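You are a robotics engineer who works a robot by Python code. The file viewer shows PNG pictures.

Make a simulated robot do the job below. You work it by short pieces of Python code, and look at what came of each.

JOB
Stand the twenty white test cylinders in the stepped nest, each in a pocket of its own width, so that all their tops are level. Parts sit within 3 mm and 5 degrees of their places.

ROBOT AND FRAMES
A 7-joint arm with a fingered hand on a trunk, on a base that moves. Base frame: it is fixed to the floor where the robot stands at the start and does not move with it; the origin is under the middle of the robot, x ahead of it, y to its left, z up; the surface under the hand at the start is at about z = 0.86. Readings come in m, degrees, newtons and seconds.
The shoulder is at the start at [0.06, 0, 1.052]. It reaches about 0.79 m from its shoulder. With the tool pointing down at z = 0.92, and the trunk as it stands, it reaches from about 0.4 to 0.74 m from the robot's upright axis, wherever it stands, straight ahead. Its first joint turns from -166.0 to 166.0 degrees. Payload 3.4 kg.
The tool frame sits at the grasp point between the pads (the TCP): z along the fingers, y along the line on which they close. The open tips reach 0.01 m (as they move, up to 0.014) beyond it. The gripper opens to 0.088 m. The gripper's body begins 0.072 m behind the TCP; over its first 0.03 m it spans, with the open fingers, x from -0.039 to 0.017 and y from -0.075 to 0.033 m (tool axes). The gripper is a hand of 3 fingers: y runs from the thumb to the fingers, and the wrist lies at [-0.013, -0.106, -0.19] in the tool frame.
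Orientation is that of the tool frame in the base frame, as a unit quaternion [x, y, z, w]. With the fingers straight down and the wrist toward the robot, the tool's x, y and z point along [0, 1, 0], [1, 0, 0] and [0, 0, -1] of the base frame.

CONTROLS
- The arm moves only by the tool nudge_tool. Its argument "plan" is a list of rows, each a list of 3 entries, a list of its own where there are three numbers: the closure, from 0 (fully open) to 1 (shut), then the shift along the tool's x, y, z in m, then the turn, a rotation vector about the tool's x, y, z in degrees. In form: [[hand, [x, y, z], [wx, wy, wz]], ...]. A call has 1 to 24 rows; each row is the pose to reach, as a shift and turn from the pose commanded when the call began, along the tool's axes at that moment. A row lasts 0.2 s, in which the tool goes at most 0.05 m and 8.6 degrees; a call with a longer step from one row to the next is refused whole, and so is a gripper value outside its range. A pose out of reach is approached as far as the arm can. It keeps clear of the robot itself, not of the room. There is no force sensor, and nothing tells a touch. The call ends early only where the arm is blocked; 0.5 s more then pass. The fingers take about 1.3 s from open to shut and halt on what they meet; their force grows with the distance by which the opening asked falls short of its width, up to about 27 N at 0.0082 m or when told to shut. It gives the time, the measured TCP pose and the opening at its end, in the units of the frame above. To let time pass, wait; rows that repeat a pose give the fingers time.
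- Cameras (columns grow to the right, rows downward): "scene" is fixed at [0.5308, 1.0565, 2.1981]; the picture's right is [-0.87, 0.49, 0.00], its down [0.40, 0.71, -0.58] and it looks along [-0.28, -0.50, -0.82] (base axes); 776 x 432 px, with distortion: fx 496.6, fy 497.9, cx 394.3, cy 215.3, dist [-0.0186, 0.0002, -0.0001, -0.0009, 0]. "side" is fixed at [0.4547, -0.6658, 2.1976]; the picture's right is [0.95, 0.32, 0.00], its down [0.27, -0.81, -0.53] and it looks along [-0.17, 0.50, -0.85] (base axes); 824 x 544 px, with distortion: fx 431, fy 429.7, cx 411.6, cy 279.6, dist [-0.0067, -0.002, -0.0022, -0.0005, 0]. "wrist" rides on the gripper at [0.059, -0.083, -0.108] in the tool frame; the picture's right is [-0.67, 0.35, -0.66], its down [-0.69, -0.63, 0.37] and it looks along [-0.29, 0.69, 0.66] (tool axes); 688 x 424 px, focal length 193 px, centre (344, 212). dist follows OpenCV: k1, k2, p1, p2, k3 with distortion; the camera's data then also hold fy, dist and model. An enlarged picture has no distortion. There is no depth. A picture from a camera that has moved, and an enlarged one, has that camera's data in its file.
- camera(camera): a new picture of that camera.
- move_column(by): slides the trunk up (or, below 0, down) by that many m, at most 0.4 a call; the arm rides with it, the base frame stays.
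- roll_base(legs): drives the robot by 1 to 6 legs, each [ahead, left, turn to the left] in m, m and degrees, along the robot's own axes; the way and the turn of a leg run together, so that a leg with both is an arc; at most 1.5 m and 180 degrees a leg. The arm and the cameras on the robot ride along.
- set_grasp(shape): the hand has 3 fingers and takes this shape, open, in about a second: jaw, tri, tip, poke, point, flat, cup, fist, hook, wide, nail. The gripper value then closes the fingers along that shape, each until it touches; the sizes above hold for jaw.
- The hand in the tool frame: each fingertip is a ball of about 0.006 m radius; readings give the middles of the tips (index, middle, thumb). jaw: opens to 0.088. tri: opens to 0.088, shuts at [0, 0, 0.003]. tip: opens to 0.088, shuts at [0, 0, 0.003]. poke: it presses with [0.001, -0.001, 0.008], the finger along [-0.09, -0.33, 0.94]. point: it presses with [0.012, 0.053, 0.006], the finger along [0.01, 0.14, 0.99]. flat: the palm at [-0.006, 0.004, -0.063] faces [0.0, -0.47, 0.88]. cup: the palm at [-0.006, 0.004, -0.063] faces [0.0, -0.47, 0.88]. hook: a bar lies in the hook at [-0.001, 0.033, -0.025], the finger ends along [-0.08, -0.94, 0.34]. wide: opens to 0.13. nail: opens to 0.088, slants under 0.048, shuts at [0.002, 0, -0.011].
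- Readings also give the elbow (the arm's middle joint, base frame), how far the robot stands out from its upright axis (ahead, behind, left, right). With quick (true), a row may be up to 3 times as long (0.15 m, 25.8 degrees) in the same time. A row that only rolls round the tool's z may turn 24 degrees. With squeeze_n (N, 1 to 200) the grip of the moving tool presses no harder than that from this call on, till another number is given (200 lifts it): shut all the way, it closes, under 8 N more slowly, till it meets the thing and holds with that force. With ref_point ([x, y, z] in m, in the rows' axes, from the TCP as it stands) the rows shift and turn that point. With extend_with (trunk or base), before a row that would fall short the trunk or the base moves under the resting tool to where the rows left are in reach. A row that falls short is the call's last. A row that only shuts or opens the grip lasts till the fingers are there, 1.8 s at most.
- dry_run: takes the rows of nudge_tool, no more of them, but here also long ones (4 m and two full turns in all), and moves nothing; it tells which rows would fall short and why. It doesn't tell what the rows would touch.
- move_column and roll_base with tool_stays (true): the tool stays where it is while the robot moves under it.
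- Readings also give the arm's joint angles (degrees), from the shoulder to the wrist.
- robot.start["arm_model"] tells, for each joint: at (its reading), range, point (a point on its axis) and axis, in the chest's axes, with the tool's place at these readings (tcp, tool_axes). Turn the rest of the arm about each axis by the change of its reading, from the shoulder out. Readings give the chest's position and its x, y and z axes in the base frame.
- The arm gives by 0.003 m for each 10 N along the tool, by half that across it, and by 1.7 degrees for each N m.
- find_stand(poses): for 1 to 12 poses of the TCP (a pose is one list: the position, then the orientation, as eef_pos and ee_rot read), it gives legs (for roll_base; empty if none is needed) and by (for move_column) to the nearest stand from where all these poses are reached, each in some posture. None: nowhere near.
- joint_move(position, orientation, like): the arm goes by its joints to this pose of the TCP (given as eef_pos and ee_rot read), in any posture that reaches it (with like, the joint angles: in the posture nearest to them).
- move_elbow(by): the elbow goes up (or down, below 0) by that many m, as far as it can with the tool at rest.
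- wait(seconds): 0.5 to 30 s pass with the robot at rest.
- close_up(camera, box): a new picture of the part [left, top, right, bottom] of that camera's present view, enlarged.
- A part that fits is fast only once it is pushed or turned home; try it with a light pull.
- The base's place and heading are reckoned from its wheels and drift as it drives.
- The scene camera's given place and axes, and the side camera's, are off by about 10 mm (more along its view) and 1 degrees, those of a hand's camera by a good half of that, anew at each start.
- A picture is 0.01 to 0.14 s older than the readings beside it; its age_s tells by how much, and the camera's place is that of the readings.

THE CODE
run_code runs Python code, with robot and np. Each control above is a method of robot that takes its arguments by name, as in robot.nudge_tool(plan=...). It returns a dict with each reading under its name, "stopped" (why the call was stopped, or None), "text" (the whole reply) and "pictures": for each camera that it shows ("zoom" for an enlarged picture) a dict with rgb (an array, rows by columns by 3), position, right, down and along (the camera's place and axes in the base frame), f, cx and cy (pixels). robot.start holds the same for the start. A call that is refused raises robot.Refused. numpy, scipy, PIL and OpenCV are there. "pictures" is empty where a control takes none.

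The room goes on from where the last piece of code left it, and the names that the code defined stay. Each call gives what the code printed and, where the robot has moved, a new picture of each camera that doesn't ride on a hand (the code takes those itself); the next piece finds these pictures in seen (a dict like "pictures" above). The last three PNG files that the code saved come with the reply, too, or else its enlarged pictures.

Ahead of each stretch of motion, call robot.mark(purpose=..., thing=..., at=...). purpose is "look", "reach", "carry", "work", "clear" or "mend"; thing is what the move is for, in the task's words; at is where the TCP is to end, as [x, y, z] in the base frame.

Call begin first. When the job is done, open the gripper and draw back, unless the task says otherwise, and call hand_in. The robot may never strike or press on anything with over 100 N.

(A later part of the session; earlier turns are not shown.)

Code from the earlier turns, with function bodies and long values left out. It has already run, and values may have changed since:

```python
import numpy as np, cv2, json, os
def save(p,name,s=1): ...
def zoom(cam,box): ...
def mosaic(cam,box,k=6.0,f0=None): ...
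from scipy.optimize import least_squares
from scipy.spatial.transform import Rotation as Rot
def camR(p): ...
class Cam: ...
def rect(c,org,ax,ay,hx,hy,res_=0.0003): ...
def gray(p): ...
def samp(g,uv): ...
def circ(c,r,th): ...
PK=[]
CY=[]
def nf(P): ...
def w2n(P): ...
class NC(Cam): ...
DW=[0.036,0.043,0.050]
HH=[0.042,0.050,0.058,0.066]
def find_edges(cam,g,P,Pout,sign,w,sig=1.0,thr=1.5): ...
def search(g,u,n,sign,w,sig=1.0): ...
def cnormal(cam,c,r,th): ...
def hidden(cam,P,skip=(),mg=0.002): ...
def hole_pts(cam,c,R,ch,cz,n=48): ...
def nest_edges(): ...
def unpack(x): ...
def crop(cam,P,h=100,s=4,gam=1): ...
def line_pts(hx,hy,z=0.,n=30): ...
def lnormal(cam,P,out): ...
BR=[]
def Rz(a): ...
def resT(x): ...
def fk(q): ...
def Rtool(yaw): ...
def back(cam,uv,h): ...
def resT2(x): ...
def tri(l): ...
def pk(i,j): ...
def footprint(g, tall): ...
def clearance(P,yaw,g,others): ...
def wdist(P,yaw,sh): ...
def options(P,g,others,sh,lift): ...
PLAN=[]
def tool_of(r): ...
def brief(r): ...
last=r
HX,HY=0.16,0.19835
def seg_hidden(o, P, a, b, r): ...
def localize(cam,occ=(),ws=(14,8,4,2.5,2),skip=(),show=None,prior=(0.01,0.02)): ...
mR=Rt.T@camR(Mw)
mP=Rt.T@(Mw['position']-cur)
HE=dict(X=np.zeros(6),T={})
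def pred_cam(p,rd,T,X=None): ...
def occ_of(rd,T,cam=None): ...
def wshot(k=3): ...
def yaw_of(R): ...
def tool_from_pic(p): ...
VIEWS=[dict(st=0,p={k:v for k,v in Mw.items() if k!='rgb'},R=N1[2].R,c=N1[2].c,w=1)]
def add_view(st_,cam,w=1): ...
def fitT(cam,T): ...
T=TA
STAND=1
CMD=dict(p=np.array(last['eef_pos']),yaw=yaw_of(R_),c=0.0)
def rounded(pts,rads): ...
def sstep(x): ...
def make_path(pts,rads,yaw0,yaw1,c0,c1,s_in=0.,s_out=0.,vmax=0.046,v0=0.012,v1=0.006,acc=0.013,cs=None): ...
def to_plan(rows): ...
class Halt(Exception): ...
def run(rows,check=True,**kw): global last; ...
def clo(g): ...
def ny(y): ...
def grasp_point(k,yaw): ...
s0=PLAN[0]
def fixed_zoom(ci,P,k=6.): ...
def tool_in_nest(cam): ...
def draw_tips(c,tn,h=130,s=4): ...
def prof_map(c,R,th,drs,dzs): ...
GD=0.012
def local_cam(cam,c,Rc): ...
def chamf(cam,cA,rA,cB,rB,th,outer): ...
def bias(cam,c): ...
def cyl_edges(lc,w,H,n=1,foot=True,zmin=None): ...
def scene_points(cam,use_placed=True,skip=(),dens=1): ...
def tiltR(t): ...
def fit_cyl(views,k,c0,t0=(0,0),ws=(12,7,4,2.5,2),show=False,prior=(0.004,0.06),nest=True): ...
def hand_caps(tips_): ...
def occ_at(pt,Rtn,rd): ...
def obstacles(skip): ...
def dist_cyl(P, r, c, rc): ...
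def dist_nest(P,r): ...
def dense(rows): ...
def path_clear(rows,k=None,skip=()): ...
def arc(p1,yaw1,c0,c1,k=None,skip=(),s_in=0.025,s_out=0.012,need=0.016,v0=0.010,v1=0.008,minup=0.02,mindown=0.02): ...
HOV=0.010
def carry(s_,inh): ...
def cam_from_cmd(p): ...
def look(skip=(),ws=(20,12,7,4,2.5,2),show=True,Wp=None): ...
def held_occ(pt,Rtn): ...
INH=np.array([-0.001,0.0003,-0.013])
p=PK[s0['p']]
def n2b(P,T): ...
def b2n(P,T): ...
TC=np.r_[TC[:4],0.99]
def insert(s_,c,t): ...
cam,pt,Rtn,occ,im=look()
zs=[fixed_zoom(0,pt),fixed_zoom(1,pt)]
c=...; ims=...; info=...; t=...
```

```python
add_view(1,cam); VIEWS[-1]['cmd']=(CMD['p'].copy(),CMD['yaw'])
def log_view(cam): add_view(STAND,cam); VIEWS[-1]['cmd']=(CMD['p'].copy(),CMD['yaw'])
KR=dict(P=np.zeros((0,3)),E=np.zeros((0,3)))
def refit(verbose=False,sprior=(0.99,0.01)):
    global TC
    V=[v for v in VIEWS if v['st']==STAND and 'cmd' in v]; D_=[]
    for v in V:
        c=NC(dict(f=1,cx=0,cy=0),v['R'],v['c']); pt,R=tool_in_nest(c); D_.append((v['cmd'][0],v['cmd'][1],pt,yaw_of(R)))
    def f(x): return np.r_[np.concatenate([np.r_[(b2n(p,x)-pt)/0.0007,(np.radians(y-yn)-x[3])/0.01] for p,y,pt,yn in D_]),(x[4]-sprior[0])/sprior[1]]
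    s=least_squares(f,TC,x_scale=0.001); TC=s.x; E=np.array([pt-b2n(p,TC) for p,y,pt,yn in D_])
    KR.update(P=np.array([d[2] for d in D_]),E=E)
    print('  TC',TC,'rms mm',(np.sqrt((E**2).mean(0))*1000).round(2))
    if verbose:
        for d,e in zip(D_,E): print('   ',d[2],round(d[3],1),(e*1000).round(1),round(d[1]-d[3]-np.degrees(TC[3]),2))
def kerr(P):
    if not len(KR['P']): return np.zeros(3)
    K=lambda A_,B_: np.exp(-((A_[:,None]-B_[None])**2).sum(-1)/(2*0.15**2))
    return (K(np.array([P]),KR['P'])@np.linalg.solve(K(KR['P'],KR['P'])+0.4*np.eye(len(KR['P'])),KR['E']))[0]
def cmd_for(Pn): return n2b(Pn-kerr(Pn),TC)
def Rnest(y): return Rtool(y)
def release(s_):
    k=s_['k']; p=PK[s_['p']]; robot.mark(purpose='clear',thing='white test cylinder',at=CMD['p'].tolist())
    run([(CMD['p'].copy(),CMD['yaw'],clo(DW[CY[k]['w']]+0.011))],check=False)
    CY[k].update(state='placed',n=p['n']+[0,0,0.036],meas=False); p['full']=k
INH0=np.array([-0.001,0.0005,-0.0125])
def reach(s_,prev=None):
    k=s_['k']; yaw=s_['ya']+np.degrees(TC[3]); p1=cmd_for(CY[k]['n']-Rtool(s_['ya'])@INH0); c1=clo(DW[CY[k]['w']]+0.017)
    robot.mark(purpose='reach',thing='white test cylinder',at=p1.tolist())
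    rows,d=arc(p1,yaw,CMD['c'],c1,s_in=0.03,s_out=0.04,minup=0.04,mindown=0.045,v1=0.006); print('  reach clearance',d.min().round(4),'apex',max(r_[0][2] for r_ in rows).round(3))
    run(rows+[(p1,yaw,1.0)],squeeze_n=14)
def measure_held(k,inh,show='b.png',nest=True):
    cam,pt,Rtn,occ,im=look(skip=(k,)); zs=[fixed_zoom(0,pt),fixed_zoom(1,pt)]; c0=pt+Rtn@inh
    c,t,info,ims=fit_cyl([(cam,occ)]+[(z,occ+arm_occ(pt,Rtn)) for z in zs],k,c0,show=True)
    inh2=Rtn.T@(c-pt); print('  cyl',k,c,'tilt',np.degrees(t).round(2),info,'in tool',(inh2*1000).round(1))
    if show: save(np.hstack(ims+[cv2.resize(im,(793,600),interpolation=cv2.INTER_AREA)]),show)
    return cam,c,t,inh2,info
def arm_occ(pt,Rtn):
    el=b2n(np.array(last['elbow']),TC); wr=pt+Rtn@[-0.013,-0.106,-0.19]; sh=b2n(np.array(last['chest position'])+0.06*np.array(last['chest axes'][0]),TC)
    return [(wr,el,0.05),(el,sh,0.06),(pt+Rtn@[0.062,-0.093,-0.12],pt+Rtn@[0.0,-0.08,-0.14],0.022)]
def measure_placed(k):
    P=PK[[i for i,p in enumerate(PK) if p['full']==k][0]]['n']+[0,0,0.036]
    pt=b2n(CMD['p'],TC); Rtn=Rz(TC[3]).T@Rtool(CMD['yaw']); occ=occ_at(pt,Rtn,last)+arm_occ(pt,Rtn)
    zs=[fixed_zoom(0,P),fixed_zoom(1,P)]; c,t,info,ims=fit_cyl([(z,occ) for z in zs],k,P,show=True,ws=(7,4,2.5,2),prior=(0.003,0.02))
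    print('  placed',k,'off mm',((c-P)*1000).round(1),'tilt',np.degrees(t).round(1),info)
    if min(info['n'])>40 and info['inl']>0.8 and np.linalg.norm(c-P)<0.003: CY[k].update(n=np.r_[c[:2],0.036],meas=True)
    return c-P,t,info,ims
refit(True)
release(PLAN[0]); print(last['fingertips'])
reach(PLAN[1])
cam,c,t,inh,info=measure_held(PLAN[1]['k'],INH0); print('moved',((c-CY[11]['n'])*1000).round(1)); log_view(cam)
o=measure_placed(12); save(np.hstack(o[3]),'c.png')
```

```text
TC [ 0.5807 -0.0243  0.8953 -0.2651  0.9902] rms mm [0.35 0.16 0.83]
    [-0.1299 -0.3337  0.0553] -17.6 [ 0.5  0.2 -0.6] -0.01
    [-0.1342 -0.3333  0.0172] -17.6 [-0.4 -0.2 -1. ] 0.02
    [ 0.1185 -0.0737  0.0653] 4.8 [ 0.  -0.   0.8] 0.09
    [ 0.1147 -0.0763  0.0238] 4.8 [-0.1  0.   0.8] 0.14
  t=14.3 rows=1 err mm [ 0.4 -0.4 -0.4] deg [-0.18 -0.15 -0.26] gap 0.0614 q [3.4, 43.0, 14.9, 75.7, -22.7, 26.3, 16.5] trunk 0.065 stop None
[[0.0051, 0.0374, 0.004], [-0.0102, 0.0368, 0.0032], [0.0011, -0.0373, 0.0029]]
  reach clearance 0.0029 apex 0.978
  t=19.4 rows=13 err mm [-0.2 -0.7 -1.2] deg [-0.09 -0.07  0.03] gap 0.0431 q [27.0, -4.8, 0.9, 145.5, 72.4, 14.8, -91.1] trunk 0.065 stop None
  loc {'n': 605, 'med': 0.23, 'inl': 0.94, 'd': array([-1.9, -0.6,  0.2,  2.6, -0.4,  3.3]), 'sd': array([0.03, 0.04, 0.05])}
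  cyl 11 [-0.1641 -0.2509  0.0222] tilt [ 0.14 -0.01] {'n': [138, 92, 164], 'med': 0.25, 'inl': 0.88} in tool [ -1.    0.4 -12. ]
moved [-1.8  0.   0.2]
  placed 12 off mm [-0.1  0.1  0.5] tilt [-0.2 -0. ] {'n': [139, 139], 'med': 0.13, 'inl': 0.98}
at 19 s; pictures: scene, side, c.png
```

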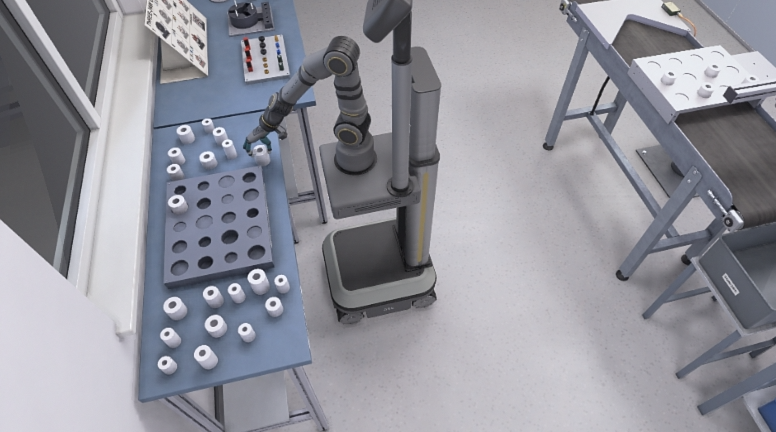

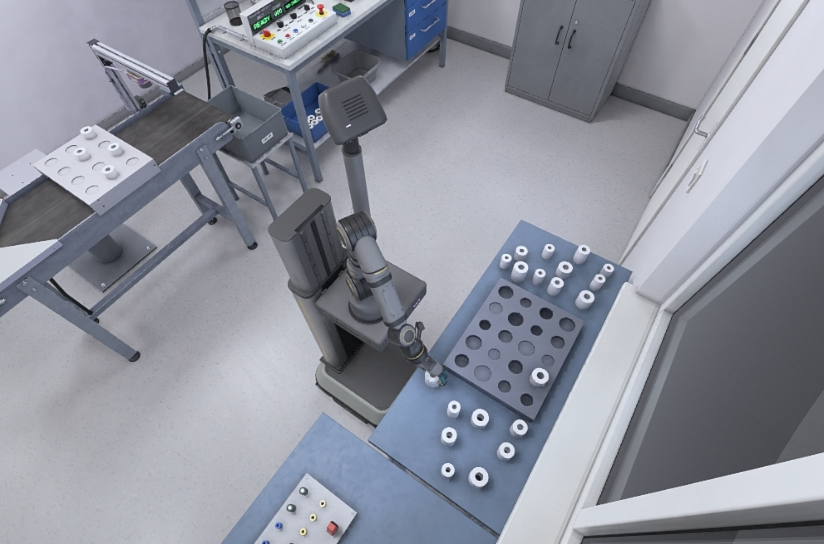

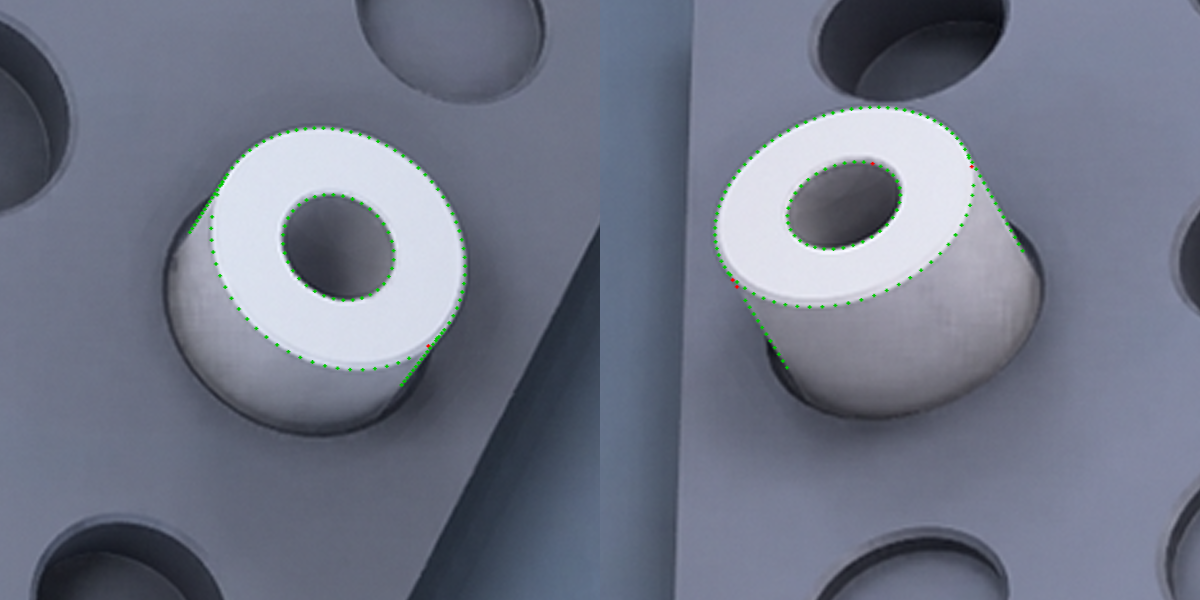

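```python
ZTOP=0.0364
def measure_held(k,inh):
    cam,pt,Rtn,occ,im=look(skip=(k,)); zs=[fixed_zoom(0,pt),fixed_zoom(1,pt)]; c0=pt+Rtn@inh
    c,t,info,ims=fit_cyl([(cam,occ)]+[(z,occ+arm_occ(pt,Rtn)) for z in zs],k,c0,show=True,prior=(0.001,0.04))
    inh2=Rtn.T@(c-pt); print('  cyl',k,c,'tilt',np.degrees(t).round(2),info,'in tool',(inh2*1000).round(1))
    pic=np.hstack([cv2.resize(i,(400,400),interpolation=cv2.INTER_AREA) for i in ims]+[cv2.resize(im,(529,400),interpolation=cv2.INTER_AREA)])
    return dict(cam=cam,c=c,t=t,inh=inh2,info=info,pic=pic,pt=pt)
def carry(s_,inh):
    k=s_['k']; p=PK[s_['p']]; H=HH[CY[k]['h']]; yaw=s_['yb']+np.degrees(TC[3]); CY[k]['state']='hand'
    p1=cmd_for(p['n']+[0,0,HOV+H]-Rtool(s_['yb'])@inh)
    robot.mark(purpose='carry',thing='white test cylinder',at=cmd_for(p['n']+[0,0,ZTOP]-Rtool(s_['yb'])@inh).tolist())
    rows,d=arc(p1,yaw,1,1,k=k); print('  carry clearance',d.min().round(4),'apex',max(r_[0][2] for r_ in rows).round(3))
    return run(rows)
PICS=[]
def sane(m,inh,tol=0.0025):
    if m['info']['inl']<0.6 or sum(m['info']['n'])<100 or np.abs(m['inh']-inh).max()>tol or np.degrees(np.abs(m['t']).max())>2.0: raise Halt('doubtful measurement')
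def place(i,inh):
    s_=PLAN[i]; k=s_['k']; p=PK[s_['p']]; H=HH[CY[k]['h']]; print('place',i,'cyl',k,'->',(p['i'],p['j']))
    carry(s_,inh); m=measure_held(k,inh); PICS.append(m['pic']); b=m['c']-tiltR(m['t'])[:,2]*H; print('  foot-pocket',((b-p['n'])*1000).round(1)); sane(m,inh)
    if np.linalg.norm((b-p['n'])[:2])>0.006: raise Halt('far off')
    log_view(m['cam']); insert(s_,m['c']-[0,0,0.0002],m['t'])
    m2=measure_held(k,m['inh']); PICS.append(m2['pic']); off=m2['c']-p['n']-[0,0,ZTOP]; print('  seated off',(off*1000).round(1)); sane(m2,m['inh'])
    if np.linalg.norm(off[:2])>0.002 or abs(off[2])>0.002: raise Halt('not seated')
    refit()
def pick(i):
    s_=PLAN[i]; k=s_['k']; print('pick',i,'cyl',k); reach(s_)
    m=measure_held(k,INH0); PICS.append(m['pic']); print('  moved',((m['c']-CY[k]['n'])*1000).round(1)); sane(m,INH0,0.0035); log_view(m['cam']); refit(); return m['inh']
def flush():
    if PICS: save(np.vstack(PICS[-4:]),'pics.png')
    PICS.clear()
refit()
try:
    place(1,inh); release(PLAN[1]); inh=pick(2); measure_placed(PLAN[1]['k'])
finally: flush()
```

```text
TC [ 0.5809 -0.0246  0.8953 -0.2649  0.9889] rms mm [0.69 0.19 0.74]
place 1 cyl 11 -> (3, 0)
  carry clearance 0.0099 apex 0.971
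  t=22.9 rows=13 err mm [ 1.5 -0.4 -2.2] deg [-0.16 -0.03 -0.03] gap 0.0421 q [4.4, 20.5, 49.2, 112.3, -49.3, 22.7, 43.6] trunk 0.065 stop None
  loc {'n': 990, 'med': 0.2, 'inl': 0.92, 'd': array([-0.2, -0.3, -2.7, -0.9, -0.4,  1.7]), 'sd': array([0.02, 0.03, 0.02])}
  cyl 11 [-0.1147  0.1531  0.0648] tilt [0.98 0.74] {'n': [136, 140, 146], 'med': 0.25, 'inl': 0.86} in tool [ -2.1   0.7 -11.6]
  foot-pocket [0.1 0.1 6.9]
  t=24.4 rows=5 err mm [ 1.5  0.6 -1.3] deg [-0.13 -0.19 -0.03] gap 0.042 q [-2.1, 22.5, 42.1, 113.5, -56.8, 19.2, 51.4] trunk 0.065 stop None
  loc {'n': 958, 'med': 0.21, 'inl': 0.91, 'd': array([-0.7,  1. , -0.1, -0.6, -0.7,  2.4]), 'sd': array([0.02, 0.03, 0.02])}
  cyl 11 [-0.1155  0.1548  0.0394] tilt [0.27 0.32] {'n': [73, 73, 84], 'med': 0.23, 'inl': 0.88} in tool [ -1.8   0.7 -12. ]
  seated off [-0.   0.8  3. ]
Traceback (most recent call last):
  File "code24", line 34, in <module>
    place(1,inh); release(PLAN[1]); inh=pick(2); measure_placed(PLAN[1]['k'])
    ~~~~~^^^^^^^
  File "code24", line 24, in place
    if np.linalg.norm(off[:2])>0.002 or abs(off[2])>0.002: raise Halt('not seated')
                                                           ^^^^^^^^^^^^^^^^^^^^^^^^
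Halt: not seated
at 24 s; pictures: scene, side, pics.png
```

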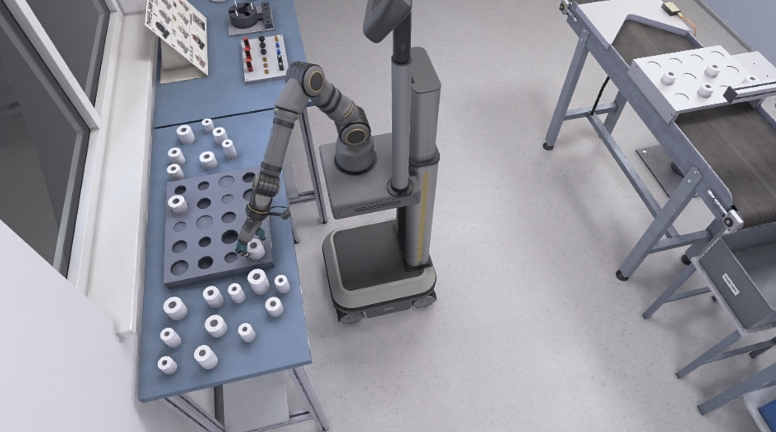

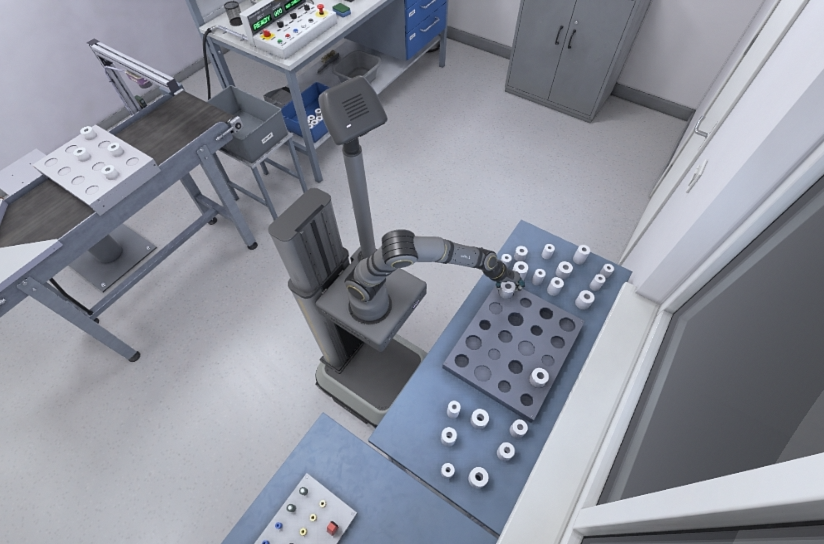

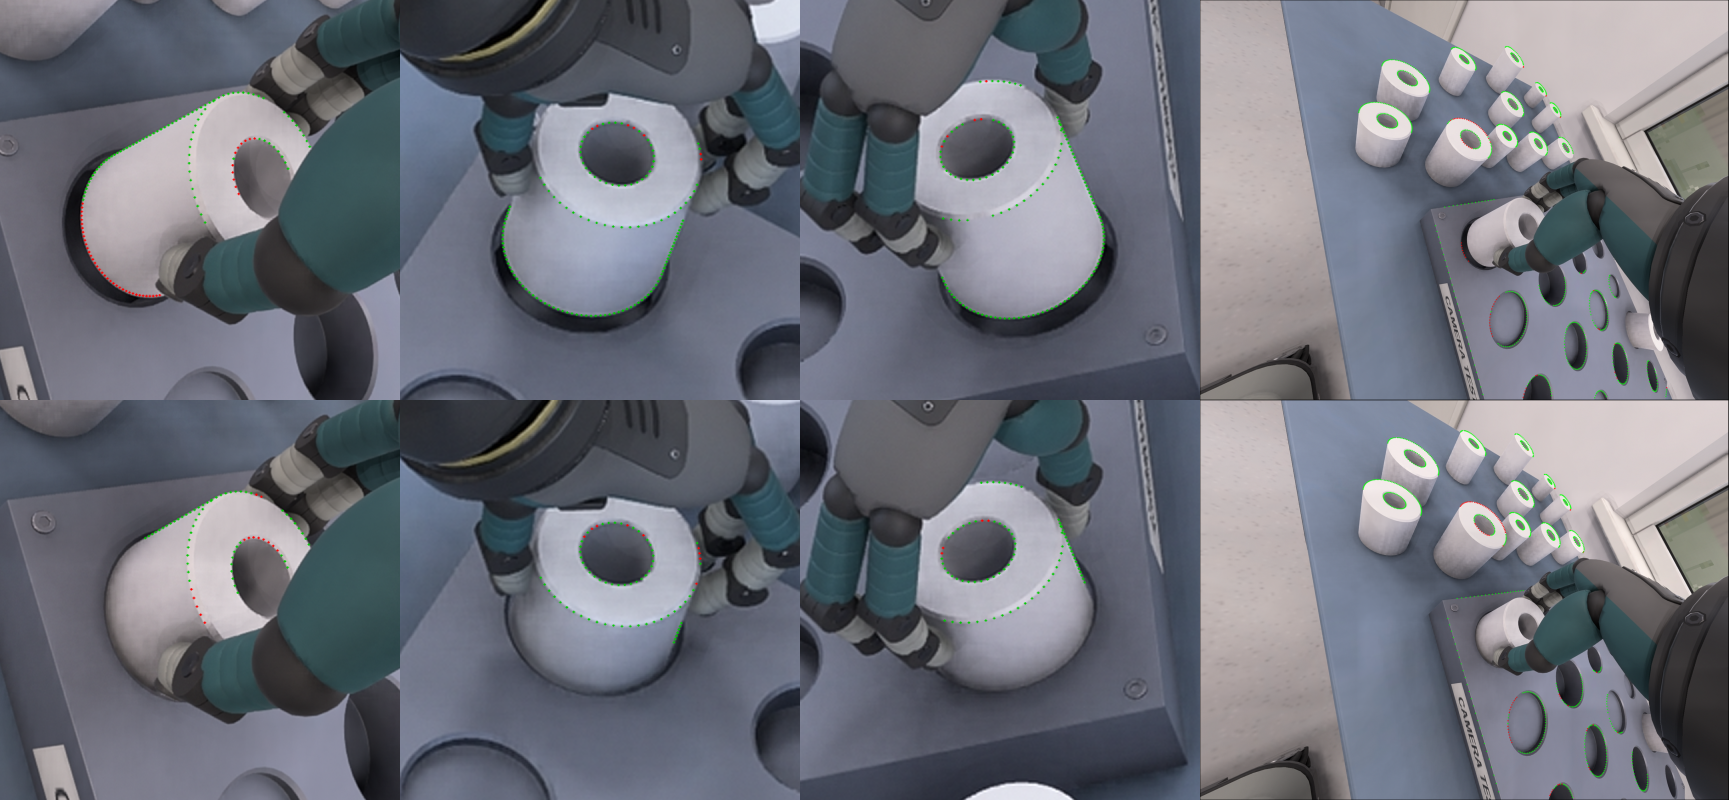

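```python
def release(s_,dz=0.):
    k=s_['k']; p=PK[s_['p']]; rows=[]; P=CMD['p'].copy()
    if dz>0.001: P=P-[0,0,dz]; rows.append((P,CMD['yaw'],1.0))
    robot.mark(purpose='clear',thing='white test cylinder',at=P.tolist())
    run(rows+[(P,CMD['yaw'],clo(DW[CY[k]['w']]+0.011))],check=False)
    CY[k].update(state='placed',n=p['n']+[0,0,ZTOP],meas=False); p['full']=k
def carry(s_,inh):
    k=s_['k']; p=PK[s_['p']]; H=HH[CY[k]['h']]; yaw=s_['yb']+np.degrees(TC[3]); CY[k]['state']='hand'
    p1=cmd_for(p['n']+[0,0,HOV+H]-Rtool(s_['yb'])@inh)
    robot.mark(purpose='carry',thing='white test cylinder',at=cmd_for(p['n']+[0,0,ZTOP]-Rtool(s_['yb'])@inh).tolist())
    rows,d=arc(p1,yaw,1,1,k=k,v1=0.002); print('  carry clearance',d.min().round(4),'apex',max(r_[0][2] for r_ in rows).round(3))
    return run(rows)
def place(i,inh):
    s_=PLAN[i]; k=s_['k']; p=PK[s_['p']]; H=HH[CY[k]['h']]; print('place',i,'cyl',k,'->',(p['i'],p['j']))
    carry(s_,inh); m=measure_held(k,inh); PICS.append(m['pic']); b=m['c']-tiltR(m['t'])[:,2]*H; print('  foot-pocket',((b-p['n'])*1000).round(1)); sane(m,inh)
    if np.linalg.norm((b-p['n'])[:2])>0.006: raise Halt('far off')
    ez=m['pt'][2]-b2n(CMD['p'],TC)[2]-kerr(m['pt'])[2]
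    insert(s_,m['c']-[0,0,0.0001+0.6*ez],m['t'])
    m2=measure_held(k,m['inh']); PICS.append(m2['pic']); off=m2['c']-p['n']-[0,0,ZTOP]; print('  seated off',(off*1000).round(1)); sane(m2,m['inh'])
    if np.linalg.norm(off[:2])>0.002 or off[2]>0.0035 or off[2]<-0.002: raise Halt('not seated')
    log_view(m2['cam']); refit(); return off[2]
VIEWS.pop()  # the hover view was taken before the arm had settled
m2=measure_held(11,inh); log_view(m2['cam']); refit(True)
try:
    release(PLAN[1],m2['c'][2]-ZTOP); inh=pick(2); measure_placed(PLAN[1]['k'])
    dz=place(2,inh)
finally: flush()
```

```text
loc {'n': 958, 'med': 0.22, 'inl': 0.91, 'd': array([-0.7,  1. , -0.1, -0.6, -0.7,  2.3]), 'sd': array([0.02, 0.03, 0.02])}
  cyl 11 [-0.1155  0.1548  0.0394] tilt [0.27 0.32] {'n': [73, 73, 84], 'med': 0.22, 'inl': 0.87} in tool [ -1.8   0.7 -12. ]
  TC [ 0.5808 -0.025   0.8954 -0.2653  0.9875] rms mm [0.62 0.42 0.67]
    [-0.1299 -0.3337  0.0553] -17.6 [ 1.1  0.5 -0.7] -0.0
    [-0.1342 -0.3333  0.0172] -17.6 [ 0.2  0.  -1. ] 0.03
    [ 0.1185 -0.0737  0.0653] 4.8 [ 0.  -0.6  0.7] 0.1
    [ 0.1147 -0.0763  0.0238] 4.8 [-0.1 -0.5  0.8] 0.15
    [-0.1644 -0.2499  0.0102] -2.3 [-0.9  0.   0.2] -0.18
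    [-0.1172  0.1559  0.0274] 35.1 [-0.3  0.6 -0. ] -0.11
  t=25.7 rows=2 err mm [ 0.9  1.9 -0.8] deg [-0.13 -0.19 -0.03] gap 0.0608 q [-3.1, 22.8, 41.1, 113.6, -58.0, 18.8, 52.7] trunk 0.065 stop None
pick 2 cyl 13
  reach clearance 0.0037 apex 0.975
  t=30.8 rows=16 err mm [ 2.4  0.7 -2.5] deg [0.1  0.06 0.02] gap 0.0299 q [57.7, 19.4, 36.4, 118.3, -0.4, 10.6, -18.8] trunk 0.065 stop None
  loc {'n': 541, 'med': 0.3, 'inl': 0.87, 'd': array([ 1.4,  0.4, -2.8,  1.9,  3. ,  2.3]), 'sd': array([0.03, 0.03, 0.05])}
  cyl 13 [-0.0564 -0.3037  0.0304] tilt [0.46 0.42] {'n': [141, 80, 170], 'med': 0.24, 'inl': 0.9} in tool [ -1.9  -1.  -15.7]
  moved [-0.6  0.   0.4]
  TC [ 0.5807 -0.0251  0.8958 -0.2658  0.9877] rms mm [0.68 0.52 1.29]
  placed 11 off mm [0.1 1.1 0.6] tilt [-0.  0.] {'n': [144, 143], 'med': 0.1, 'inl': 0.98}
place 2 cyl 13 -> (3, 2)
  carry clearance 0.0058 apex 0.975
  t=33.6 rows=11 err mm [ 1.1  2.  -1. ] deg [-0.16 -0.01  0.17] gap 0.028 q [65.5, -14.5, 82.5, 130.3, 45.7, 18.9, -38.1] trunk 0.065 stop None
  loc {'n': 974, 'med': 0.26, 'inl': 0.87, 'd': array([-0.5,  1.2, -0.3, -2.3,  0.7,  2.8]), 'sd': array([0.02, 0.04, 0.03])}
  cyl 13 [-0.1152  0.0008  0.075 ] tilt [0.01 0.33] {'n': [139, 150, 170], 'med': 0.31, 'inl': 0.86} in tool [ -2.4  -0.7 -15.5]
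  foot-pocket [-0.1  0.8  9. ]
  t=35.4 rows=6 err mm [ 0.5  0.8 -0.1] deg [-0.16 -0.01  0.17] gap 0.0275 q [93.6, -10.2, 112.6, 132.7, 53.4, 9.9, -47.9] trunk 0.065 stop None
  loc {'n': 817, 'med': 0.31, 'inl': 0.83, 'd': array([-0.8,  0.5,  0.1, -2.7, -0.4,  3. ]), 'sd': array([0.02, 0.05, 0.02])}
  cyl 13 [-0.1155 -0.001   0.0366] tilt [ 0.26 -0.13] {'n': [70, 75, 98], 'med': 0.26, 'inl': 0.87} in tool [ -2.7  -0.9 -15.7]
  seated off [ 0.  -1.   0.2]
  TC [ 0.5808 -0.0253  0.8958 -0.2661  0.9874] rms mm [0.66 0.54 1.21]
at 35 s; pictures: scene, side, pics.png
```

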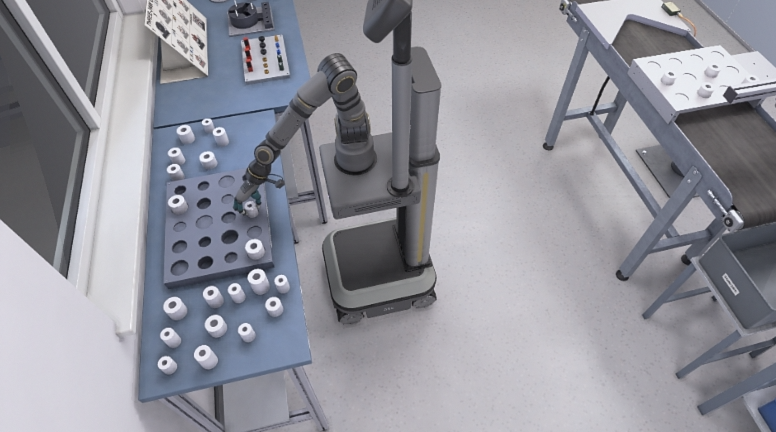

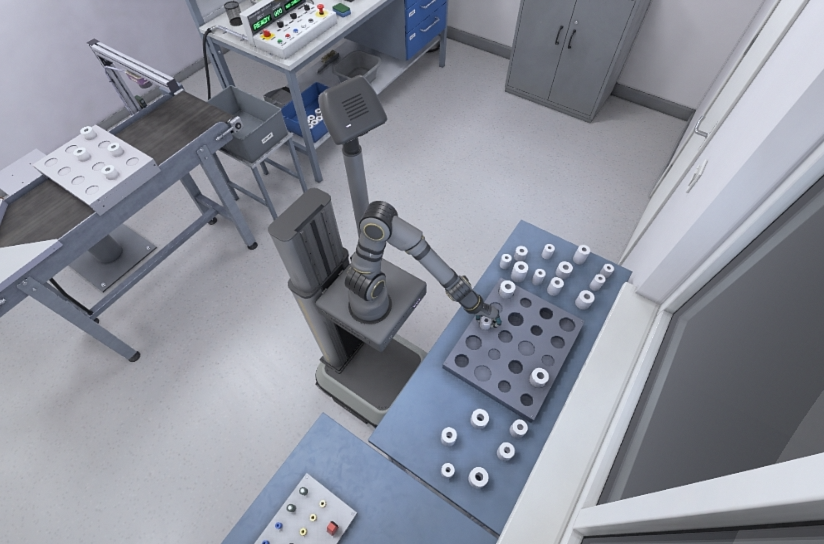

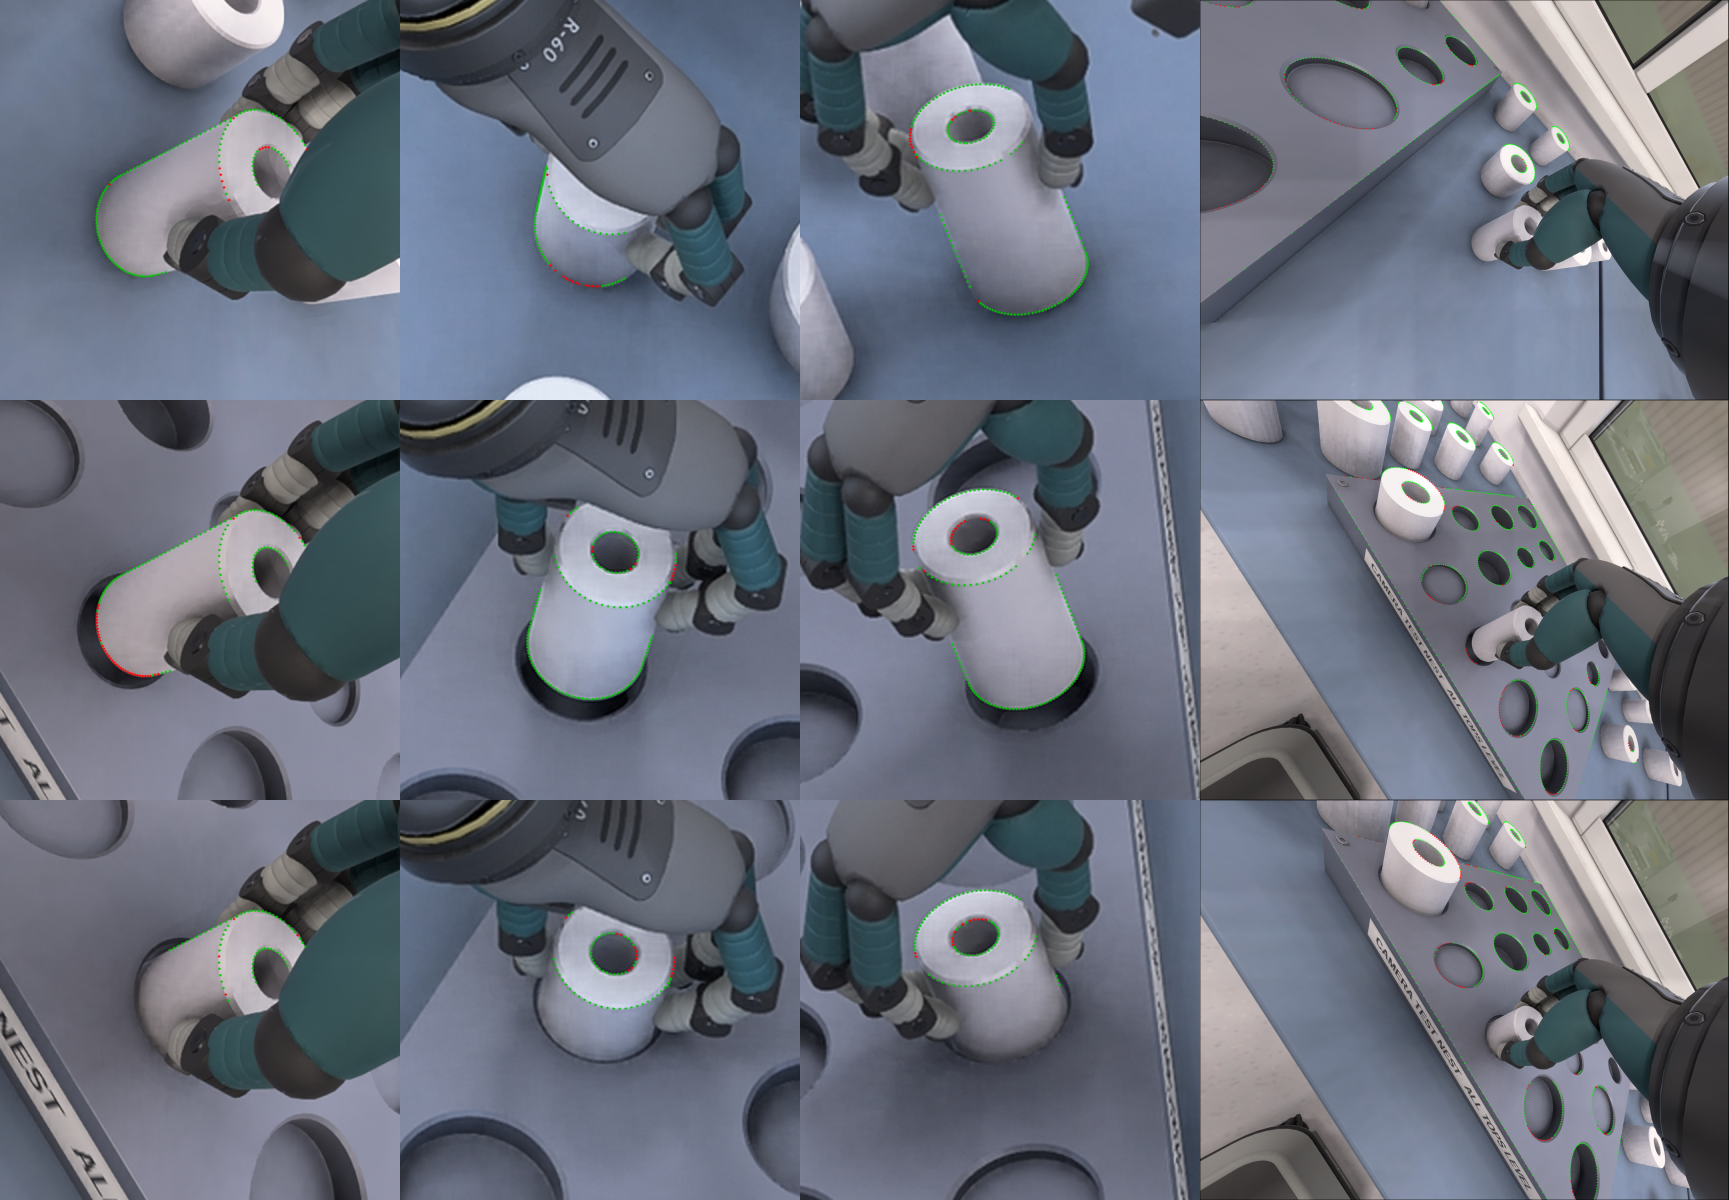

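```python
def cycle(i):
    global inh,dz
    release(PLAN[i-1],dz); inh=pick(i); measure_placed(PLAN[i-1]['k']); PICS.pop(); dz=place(i,inh)
try:
    for i in (3,4): cycle(i)
finally: flush()
```

```text
t=36.8 rows=1 err mm [ 0.5  0.5 -0.5] deg [-0.16 -0.01  0.17] gap 0.046 q [93.7, -10.2, 112.7, 132.7, 53.4, 9.8, -48.1] trunk 0.065 stop None
pick 3 cyl 16
  reach clearance 0.0028 apex 0.976
  t=41.7 rows=14 err mm [0.1 1.4 0.4] deg [-0.16  0.02  0.29] gap 0.0358 q [160.1, -65.4, 119.5, 66.5, 83.0, 47.8, -49.8] trunk 0.065 stop None
  loc {'n': 305, 'med': 0.35, 'inl': 0.73, 'd': array([-0.5, -0.2, -0.3,  1. ,  1.6,  5.8]), 'sd': array([0.05, 0.03, 0.04])}
  cyl 16 [ 0.1319 -0.2439  0.0143] tilt [ 0.32 -0.06] {'n': [124, 81, 133], 'med': 0.2, 'inl': 0.9} in tool [ -2.1  -1.4 -12.9]
  moved [-2.5 -0.5  0.3]
  TC [ 0.5809 -0.0253  0.8958 -0.2663  0.9876] rms mm [0.62 0.54 1.15]
  placed 13 off mm [ 0.  -0.9  0.6] tilt [-0.  0.] {'n': [140, 139], 'med': 0.15, 'inl': 0.99}
place 3 cyl 16 -> (0, 1)
  carry clearance 0.0083 apex 0.986
  t=45.5 rows=12 err mm [0.7 0.1 0.4] deg [-0.08  0.08  0.11] gap 0.0348 q [131.5, -66.8, 113.7, 56.2, 72.4, 50.4, -24.9] trunk 0.065 stop None
  loc {'n': 552, 'med': 0.3, 'inl': 0.81, 'd': array([ 0.1, -1. ,  0.5, -1.3,  1.4,  3.6]), 'sd': array([0.05, 0.03, 0.03])}
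  cyl 16 [0.1156 0.0771 0.0592] tilt [-0.09  0.1 ] {'n': [129, 140, 160], 'med': 0.26, 'inl': 0.88} in tool [ -1.8  -1.2 -12.4]
  foot-pocket [0.  0.  9.2]
  t=46.9 rows=4 err mm [ 1.5  2.  -1.8] deg [-0.16 -0.    0.11] gap 0.0342 q [131.0, -68.3, 115.1, 57.8, 73.8, 47.8, -26.4] trunk 0.065 stop None
  loc {'n': 554, 'med': 0.41, 'inl': 0.7, 'd': array([ 0.4, -0.1,  1.1,  1.9,  6.8,  4.5]), 'sd': array([0.04, 0.02, 0.03])}
  cyl 16 [0.1156 0.0781 0.0366] tilt [-0.37  0.6 ] {'n': [77, 77, 93], 'med': 0.24, 'inl': 0.83} in tool [ -2.1  -1.  -13.1]
  seated off [0.1 1.1 0.2]
  TC [ 0.5809 -0.0254  0.8958 -0.2666  0.9875] rms mm [0.58 0.55 1.09]
  t=48.0 rows=1 err mm [ 2.   1.4 -1.4] deg [-0.08  0.08  0.11] gap 0.0531 q [131.0, -68.3, 115.1, 57.8, 73.8, 47.8, -26.4] trunk 0.065 stop None
pick 4 cyl 15
  reach clearance 0.0032 apex 0.967
  t=53.9 rows=16 err mm [ 1.4  0.7 -0.8] deg [-0.1  -0.05 -0.09] gap 0.0359 q [158.7, -46.9, 113.7, 105.0, 89.2, 42.4, -71.9] trunk 0.065 stop None
  loc {'n': 239, 'med': 0.15, 'inl': 0.93, 'd': array([-0.9, -0.3, -0.6,  0.5, -0.6,  0.7]), 'sd': array([0.04, 0.06, 0.08])}
  cyl 15 [-0.0286 -0.3775  0.0224] tilt [0.2  0.22] {'n': [146, 56, 179], 'med': 0.2, 'inl': 0.93} in tool [  1.4  -0.5 -12. ]
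  moved [-1.7  2.1  0.4]
  TC [ 0.5809 -0.0254  0.8959 -0.2663  0.9874] rms mm [0.61 0.52 1.05]
  placed 16 off mm [-0.3  0.8  0.6] tilt [0.1 0. ] {'n': [150, 150], 'med': 0.12, 'inl': 0.96}
place 4 cyl 15 -> (3, 4)
  carry clearance 0.01 apex 0.971
  t=57.1 rows=10 err mm [ 0.1  2.4 -0.8] deg [-0.07  0.09 -0.11] gap 0.0348 q [87.7, -38.3, 74.0, 137.4, 80.2, 39.2, -65.5] trunk 0.065 stop None
  loc {'n': 861, 'med': 0.3, 'inl': 0.81, 'd': array([-1.3,  0.8, -0. ,  1.3,  2. , -1.6]), 'sd': array([0.02, 0.03, 0.04])}
  cyl 15 [-0.1167 -0.1535  0.0676] tilt [0.39 0.43] {'n': [148, 99, 183], 'med': 0.35, 'inl': 0.81} in tool [  1.2  -0.3 -11.8]
  foot-pocket [-1.7  0.9  9.6]
  t=58.6 rows=5 err mm [1.  0.5 0.1] deg [-0.07  0.09 -0.11] gap 0.0348 q [94.2, -34.2, 83.5, 138.7, 88.3, 33.4, -74.3] trunk 0.065 stop None
  loc {'n': 770, 'med': 0.31, 'inl': 0.83, 'd': array([-0.1, -0.3,  0.2,  1.1,  2.2, -1.4]), 'sd': array([0.01, 0.03, 0.03])}
  cyl 15 [-0.1143 -0.155   0.0368] tilt [1.29 0.58] {'n': [83, 49, 108], 'med': 0.38, 'inl': 0.82} in tool [  1.6  -0.6 -12.2]
  seated off [ 1.2 -1.   0.4]
  TC [ 0.581  -0.0254  0.8959 -0.2663  0.9873] rms mm [0.59 0.5  1.01]
at 59 s; pictures: scene, side, pics.png
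```

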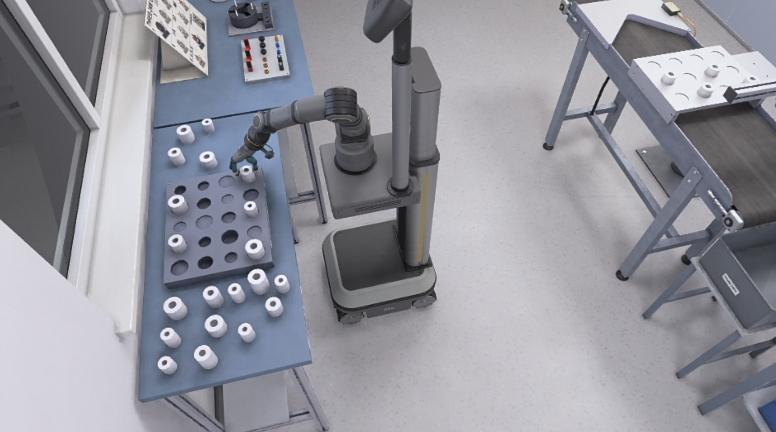

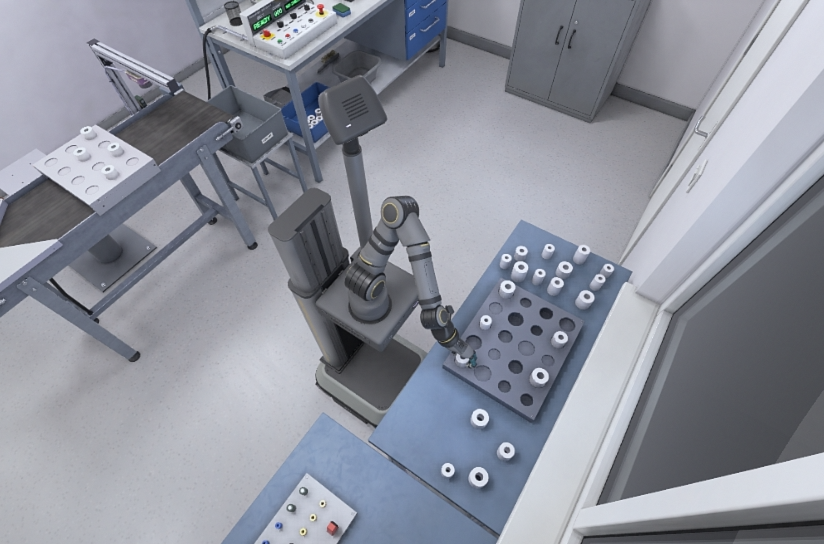

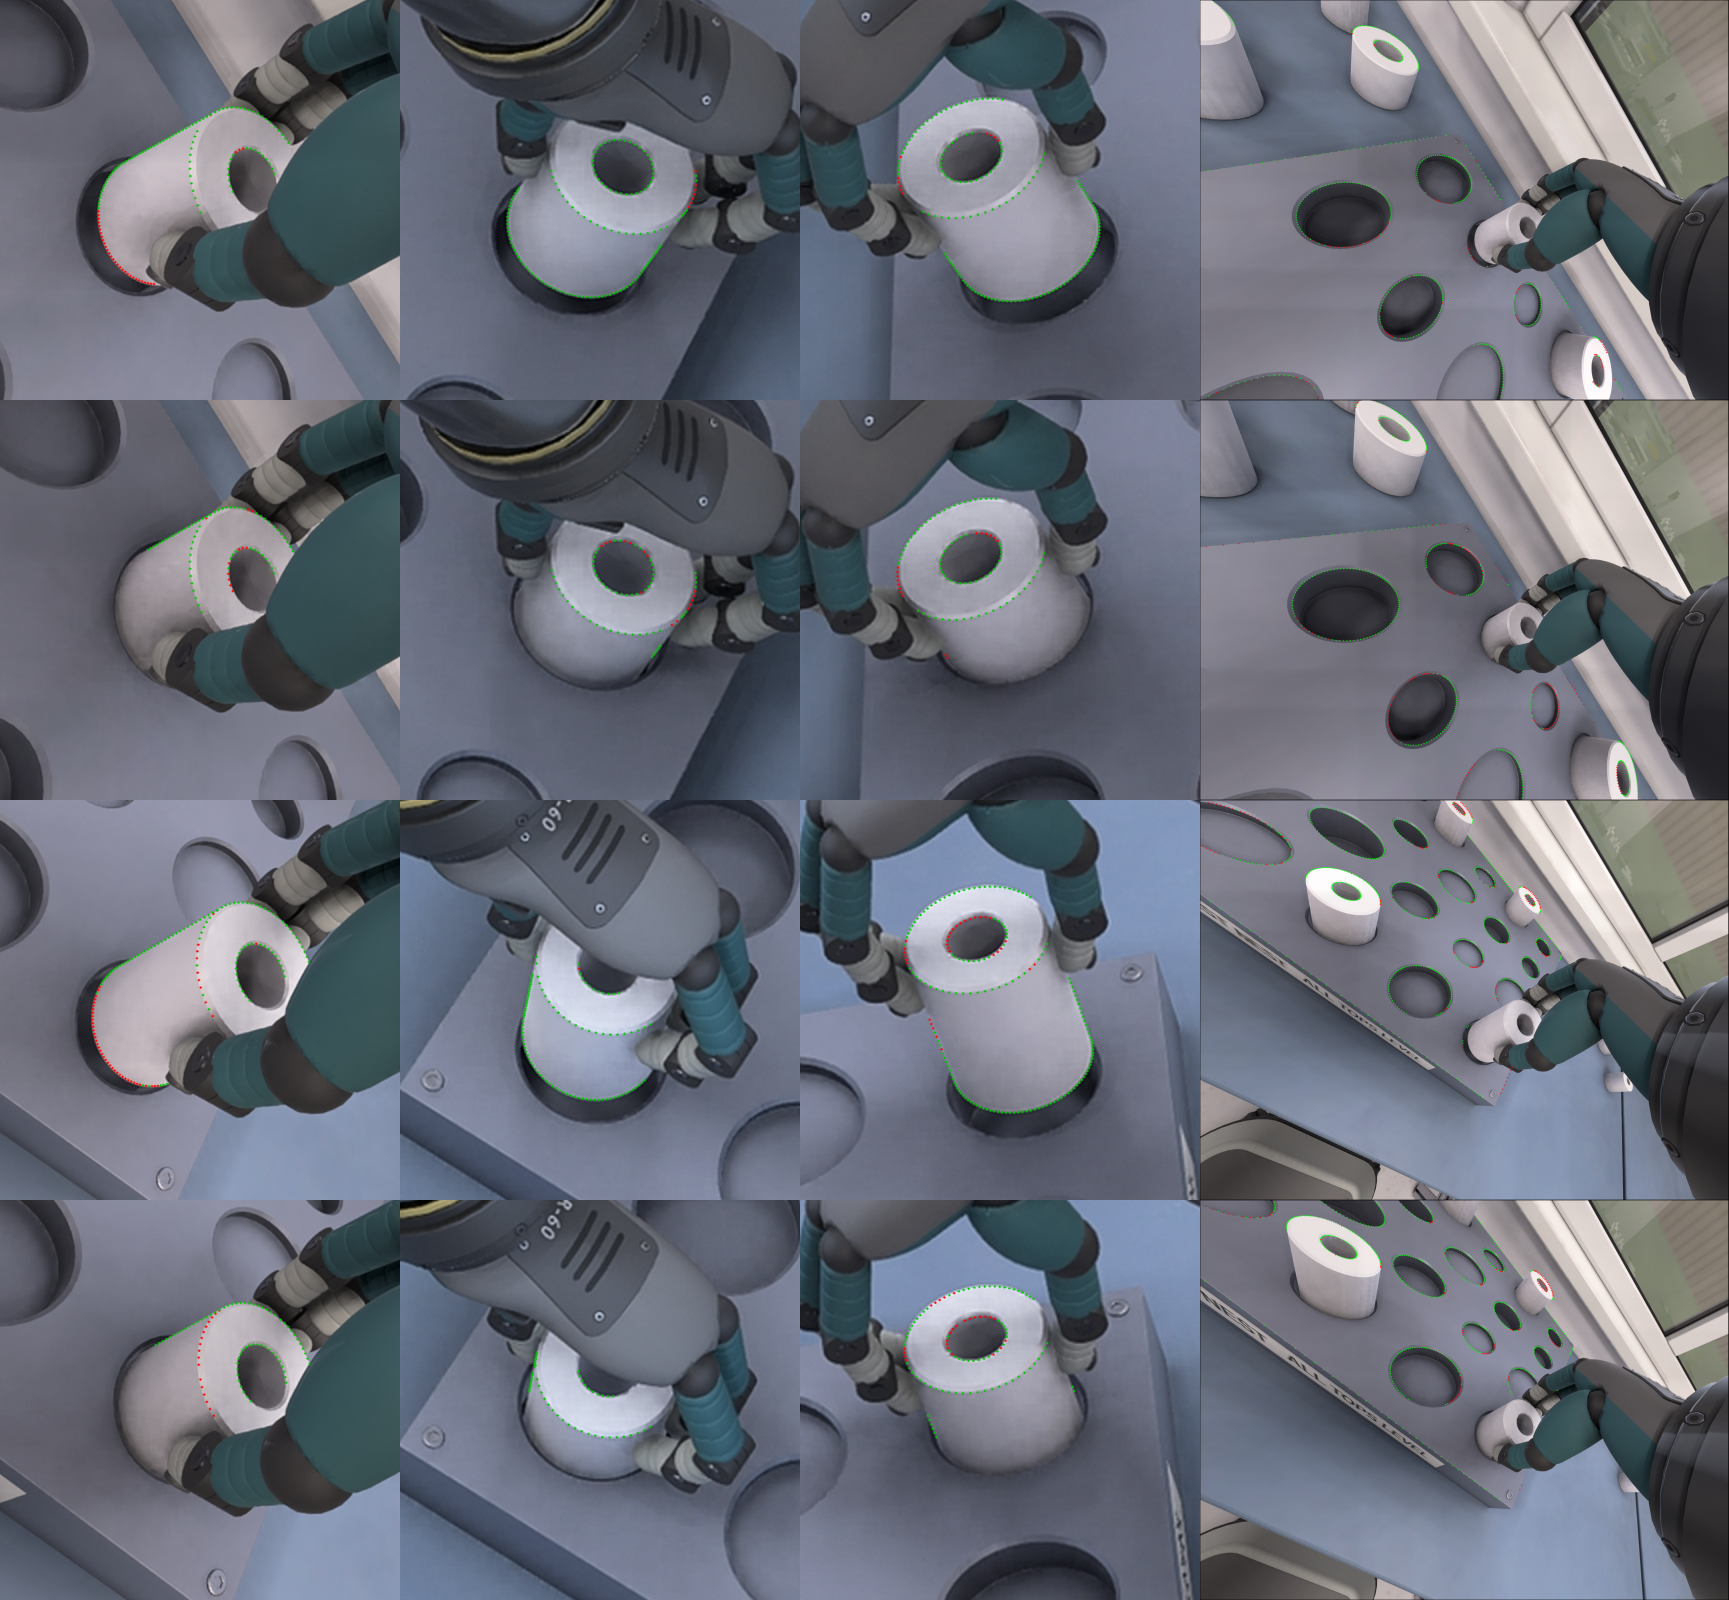

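```python
def place(i,inh):
    s_=PLAN[i]; k=s_['k']; p=PK[s_['p']]; H=HH[CY[k]['h']]; print('place',i,'cyl',k,'->',(p['i'],p['j']))
    carry(s_,inh); m=measure_held(k,inh); PICS.append(m['pic']); b=m['c']-tiltR(m['t'])[:,2]*H; print('  foot-pocket',((b-p['n'])*1000).round(1)); sane(m,inh)
    if np.linalg.norm((b-p['n'])[:2])>0.006: raise Halt('far off')
    e=m['pt']-b2n(CMD['p'],TC)-kerr(m['pt']); print('  arm err',(e*1000).round(1))
    insert(s_,m['c']-[0,0,0.0001]-np.clip(0.6*e,[-.0008,-.0008,-.0015],[.0008,.0008,.0015]),m['t'])
    m2=measure_held(k,m['inh']); PICS.append(m2['pic']); off=m2['c']-p['n']-[0,0,ZTOP]; print('  seated off',(off*1000).round(1)); sane(m2,m['inh'])
    if np.linalg.norm(off[:2])>0.0022 or off[2]>0.0035 or off[2]<-0.002: raise Halt('not seated')
    log_view(m2['cam']); refit(); return off[2]
try:
    for i in (5,6): cycle(i)
finally: flush()
```

```text
t=59.8 rows=1 err mm [ 2.3  0.4 -1.4] deg [-0.07  0.09 -0.11] gap 0.0539 q [94.3, -34.2, 83.7, 138.7, 88.5, 33.3, -74.5] trunk 0.065 stop None
pick 5 cyl 17
  reach clearance 0.0014 apex 0.976
Traceback (most recent call last):
  File "code26", line 4, in cycle
    release(PLAN[i-1],dz); inh=pick(i); measure_placed(PLAN[i-1]['k']); PICS.pop(); dz=place(i,inh)
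                               ~~~~^^^
  File "code24", line 27, in pick
    s_=PLAN[i]; k=s_['k']; print('pick',i,'cyl',k); reach(s_)
                                                    ~~~~~^^^^
  File "code23", line 31, in reach
    run(rows+[(p1,yaw,1.0)],squeeze_n=14)
    ~~~^^^^^^^^^^^^^^^^^^^^^^^^^^^^^^^^^^
  File "code17", line 44, in run
    if not d.startswith('every row'): raise Halt(d)
                                      ^^^^^^^^^^^^^
Halt: would fall short: row 9 (row 9: joint 1 at its end (1 is at the shoulder); short by 0.006 m and 0.0 degrees; another posture of the arm reaches the last pose; with extend_with the robot looks for a place from which the rows are in reach)
fingertips at the last pose, as now bent (base frame): [[0.655, -0.377, 0.894], [0.648, -0.391, 0.895], [0.595, -0.348, 0.895]]
at 60 s; pictures: scene, side
```

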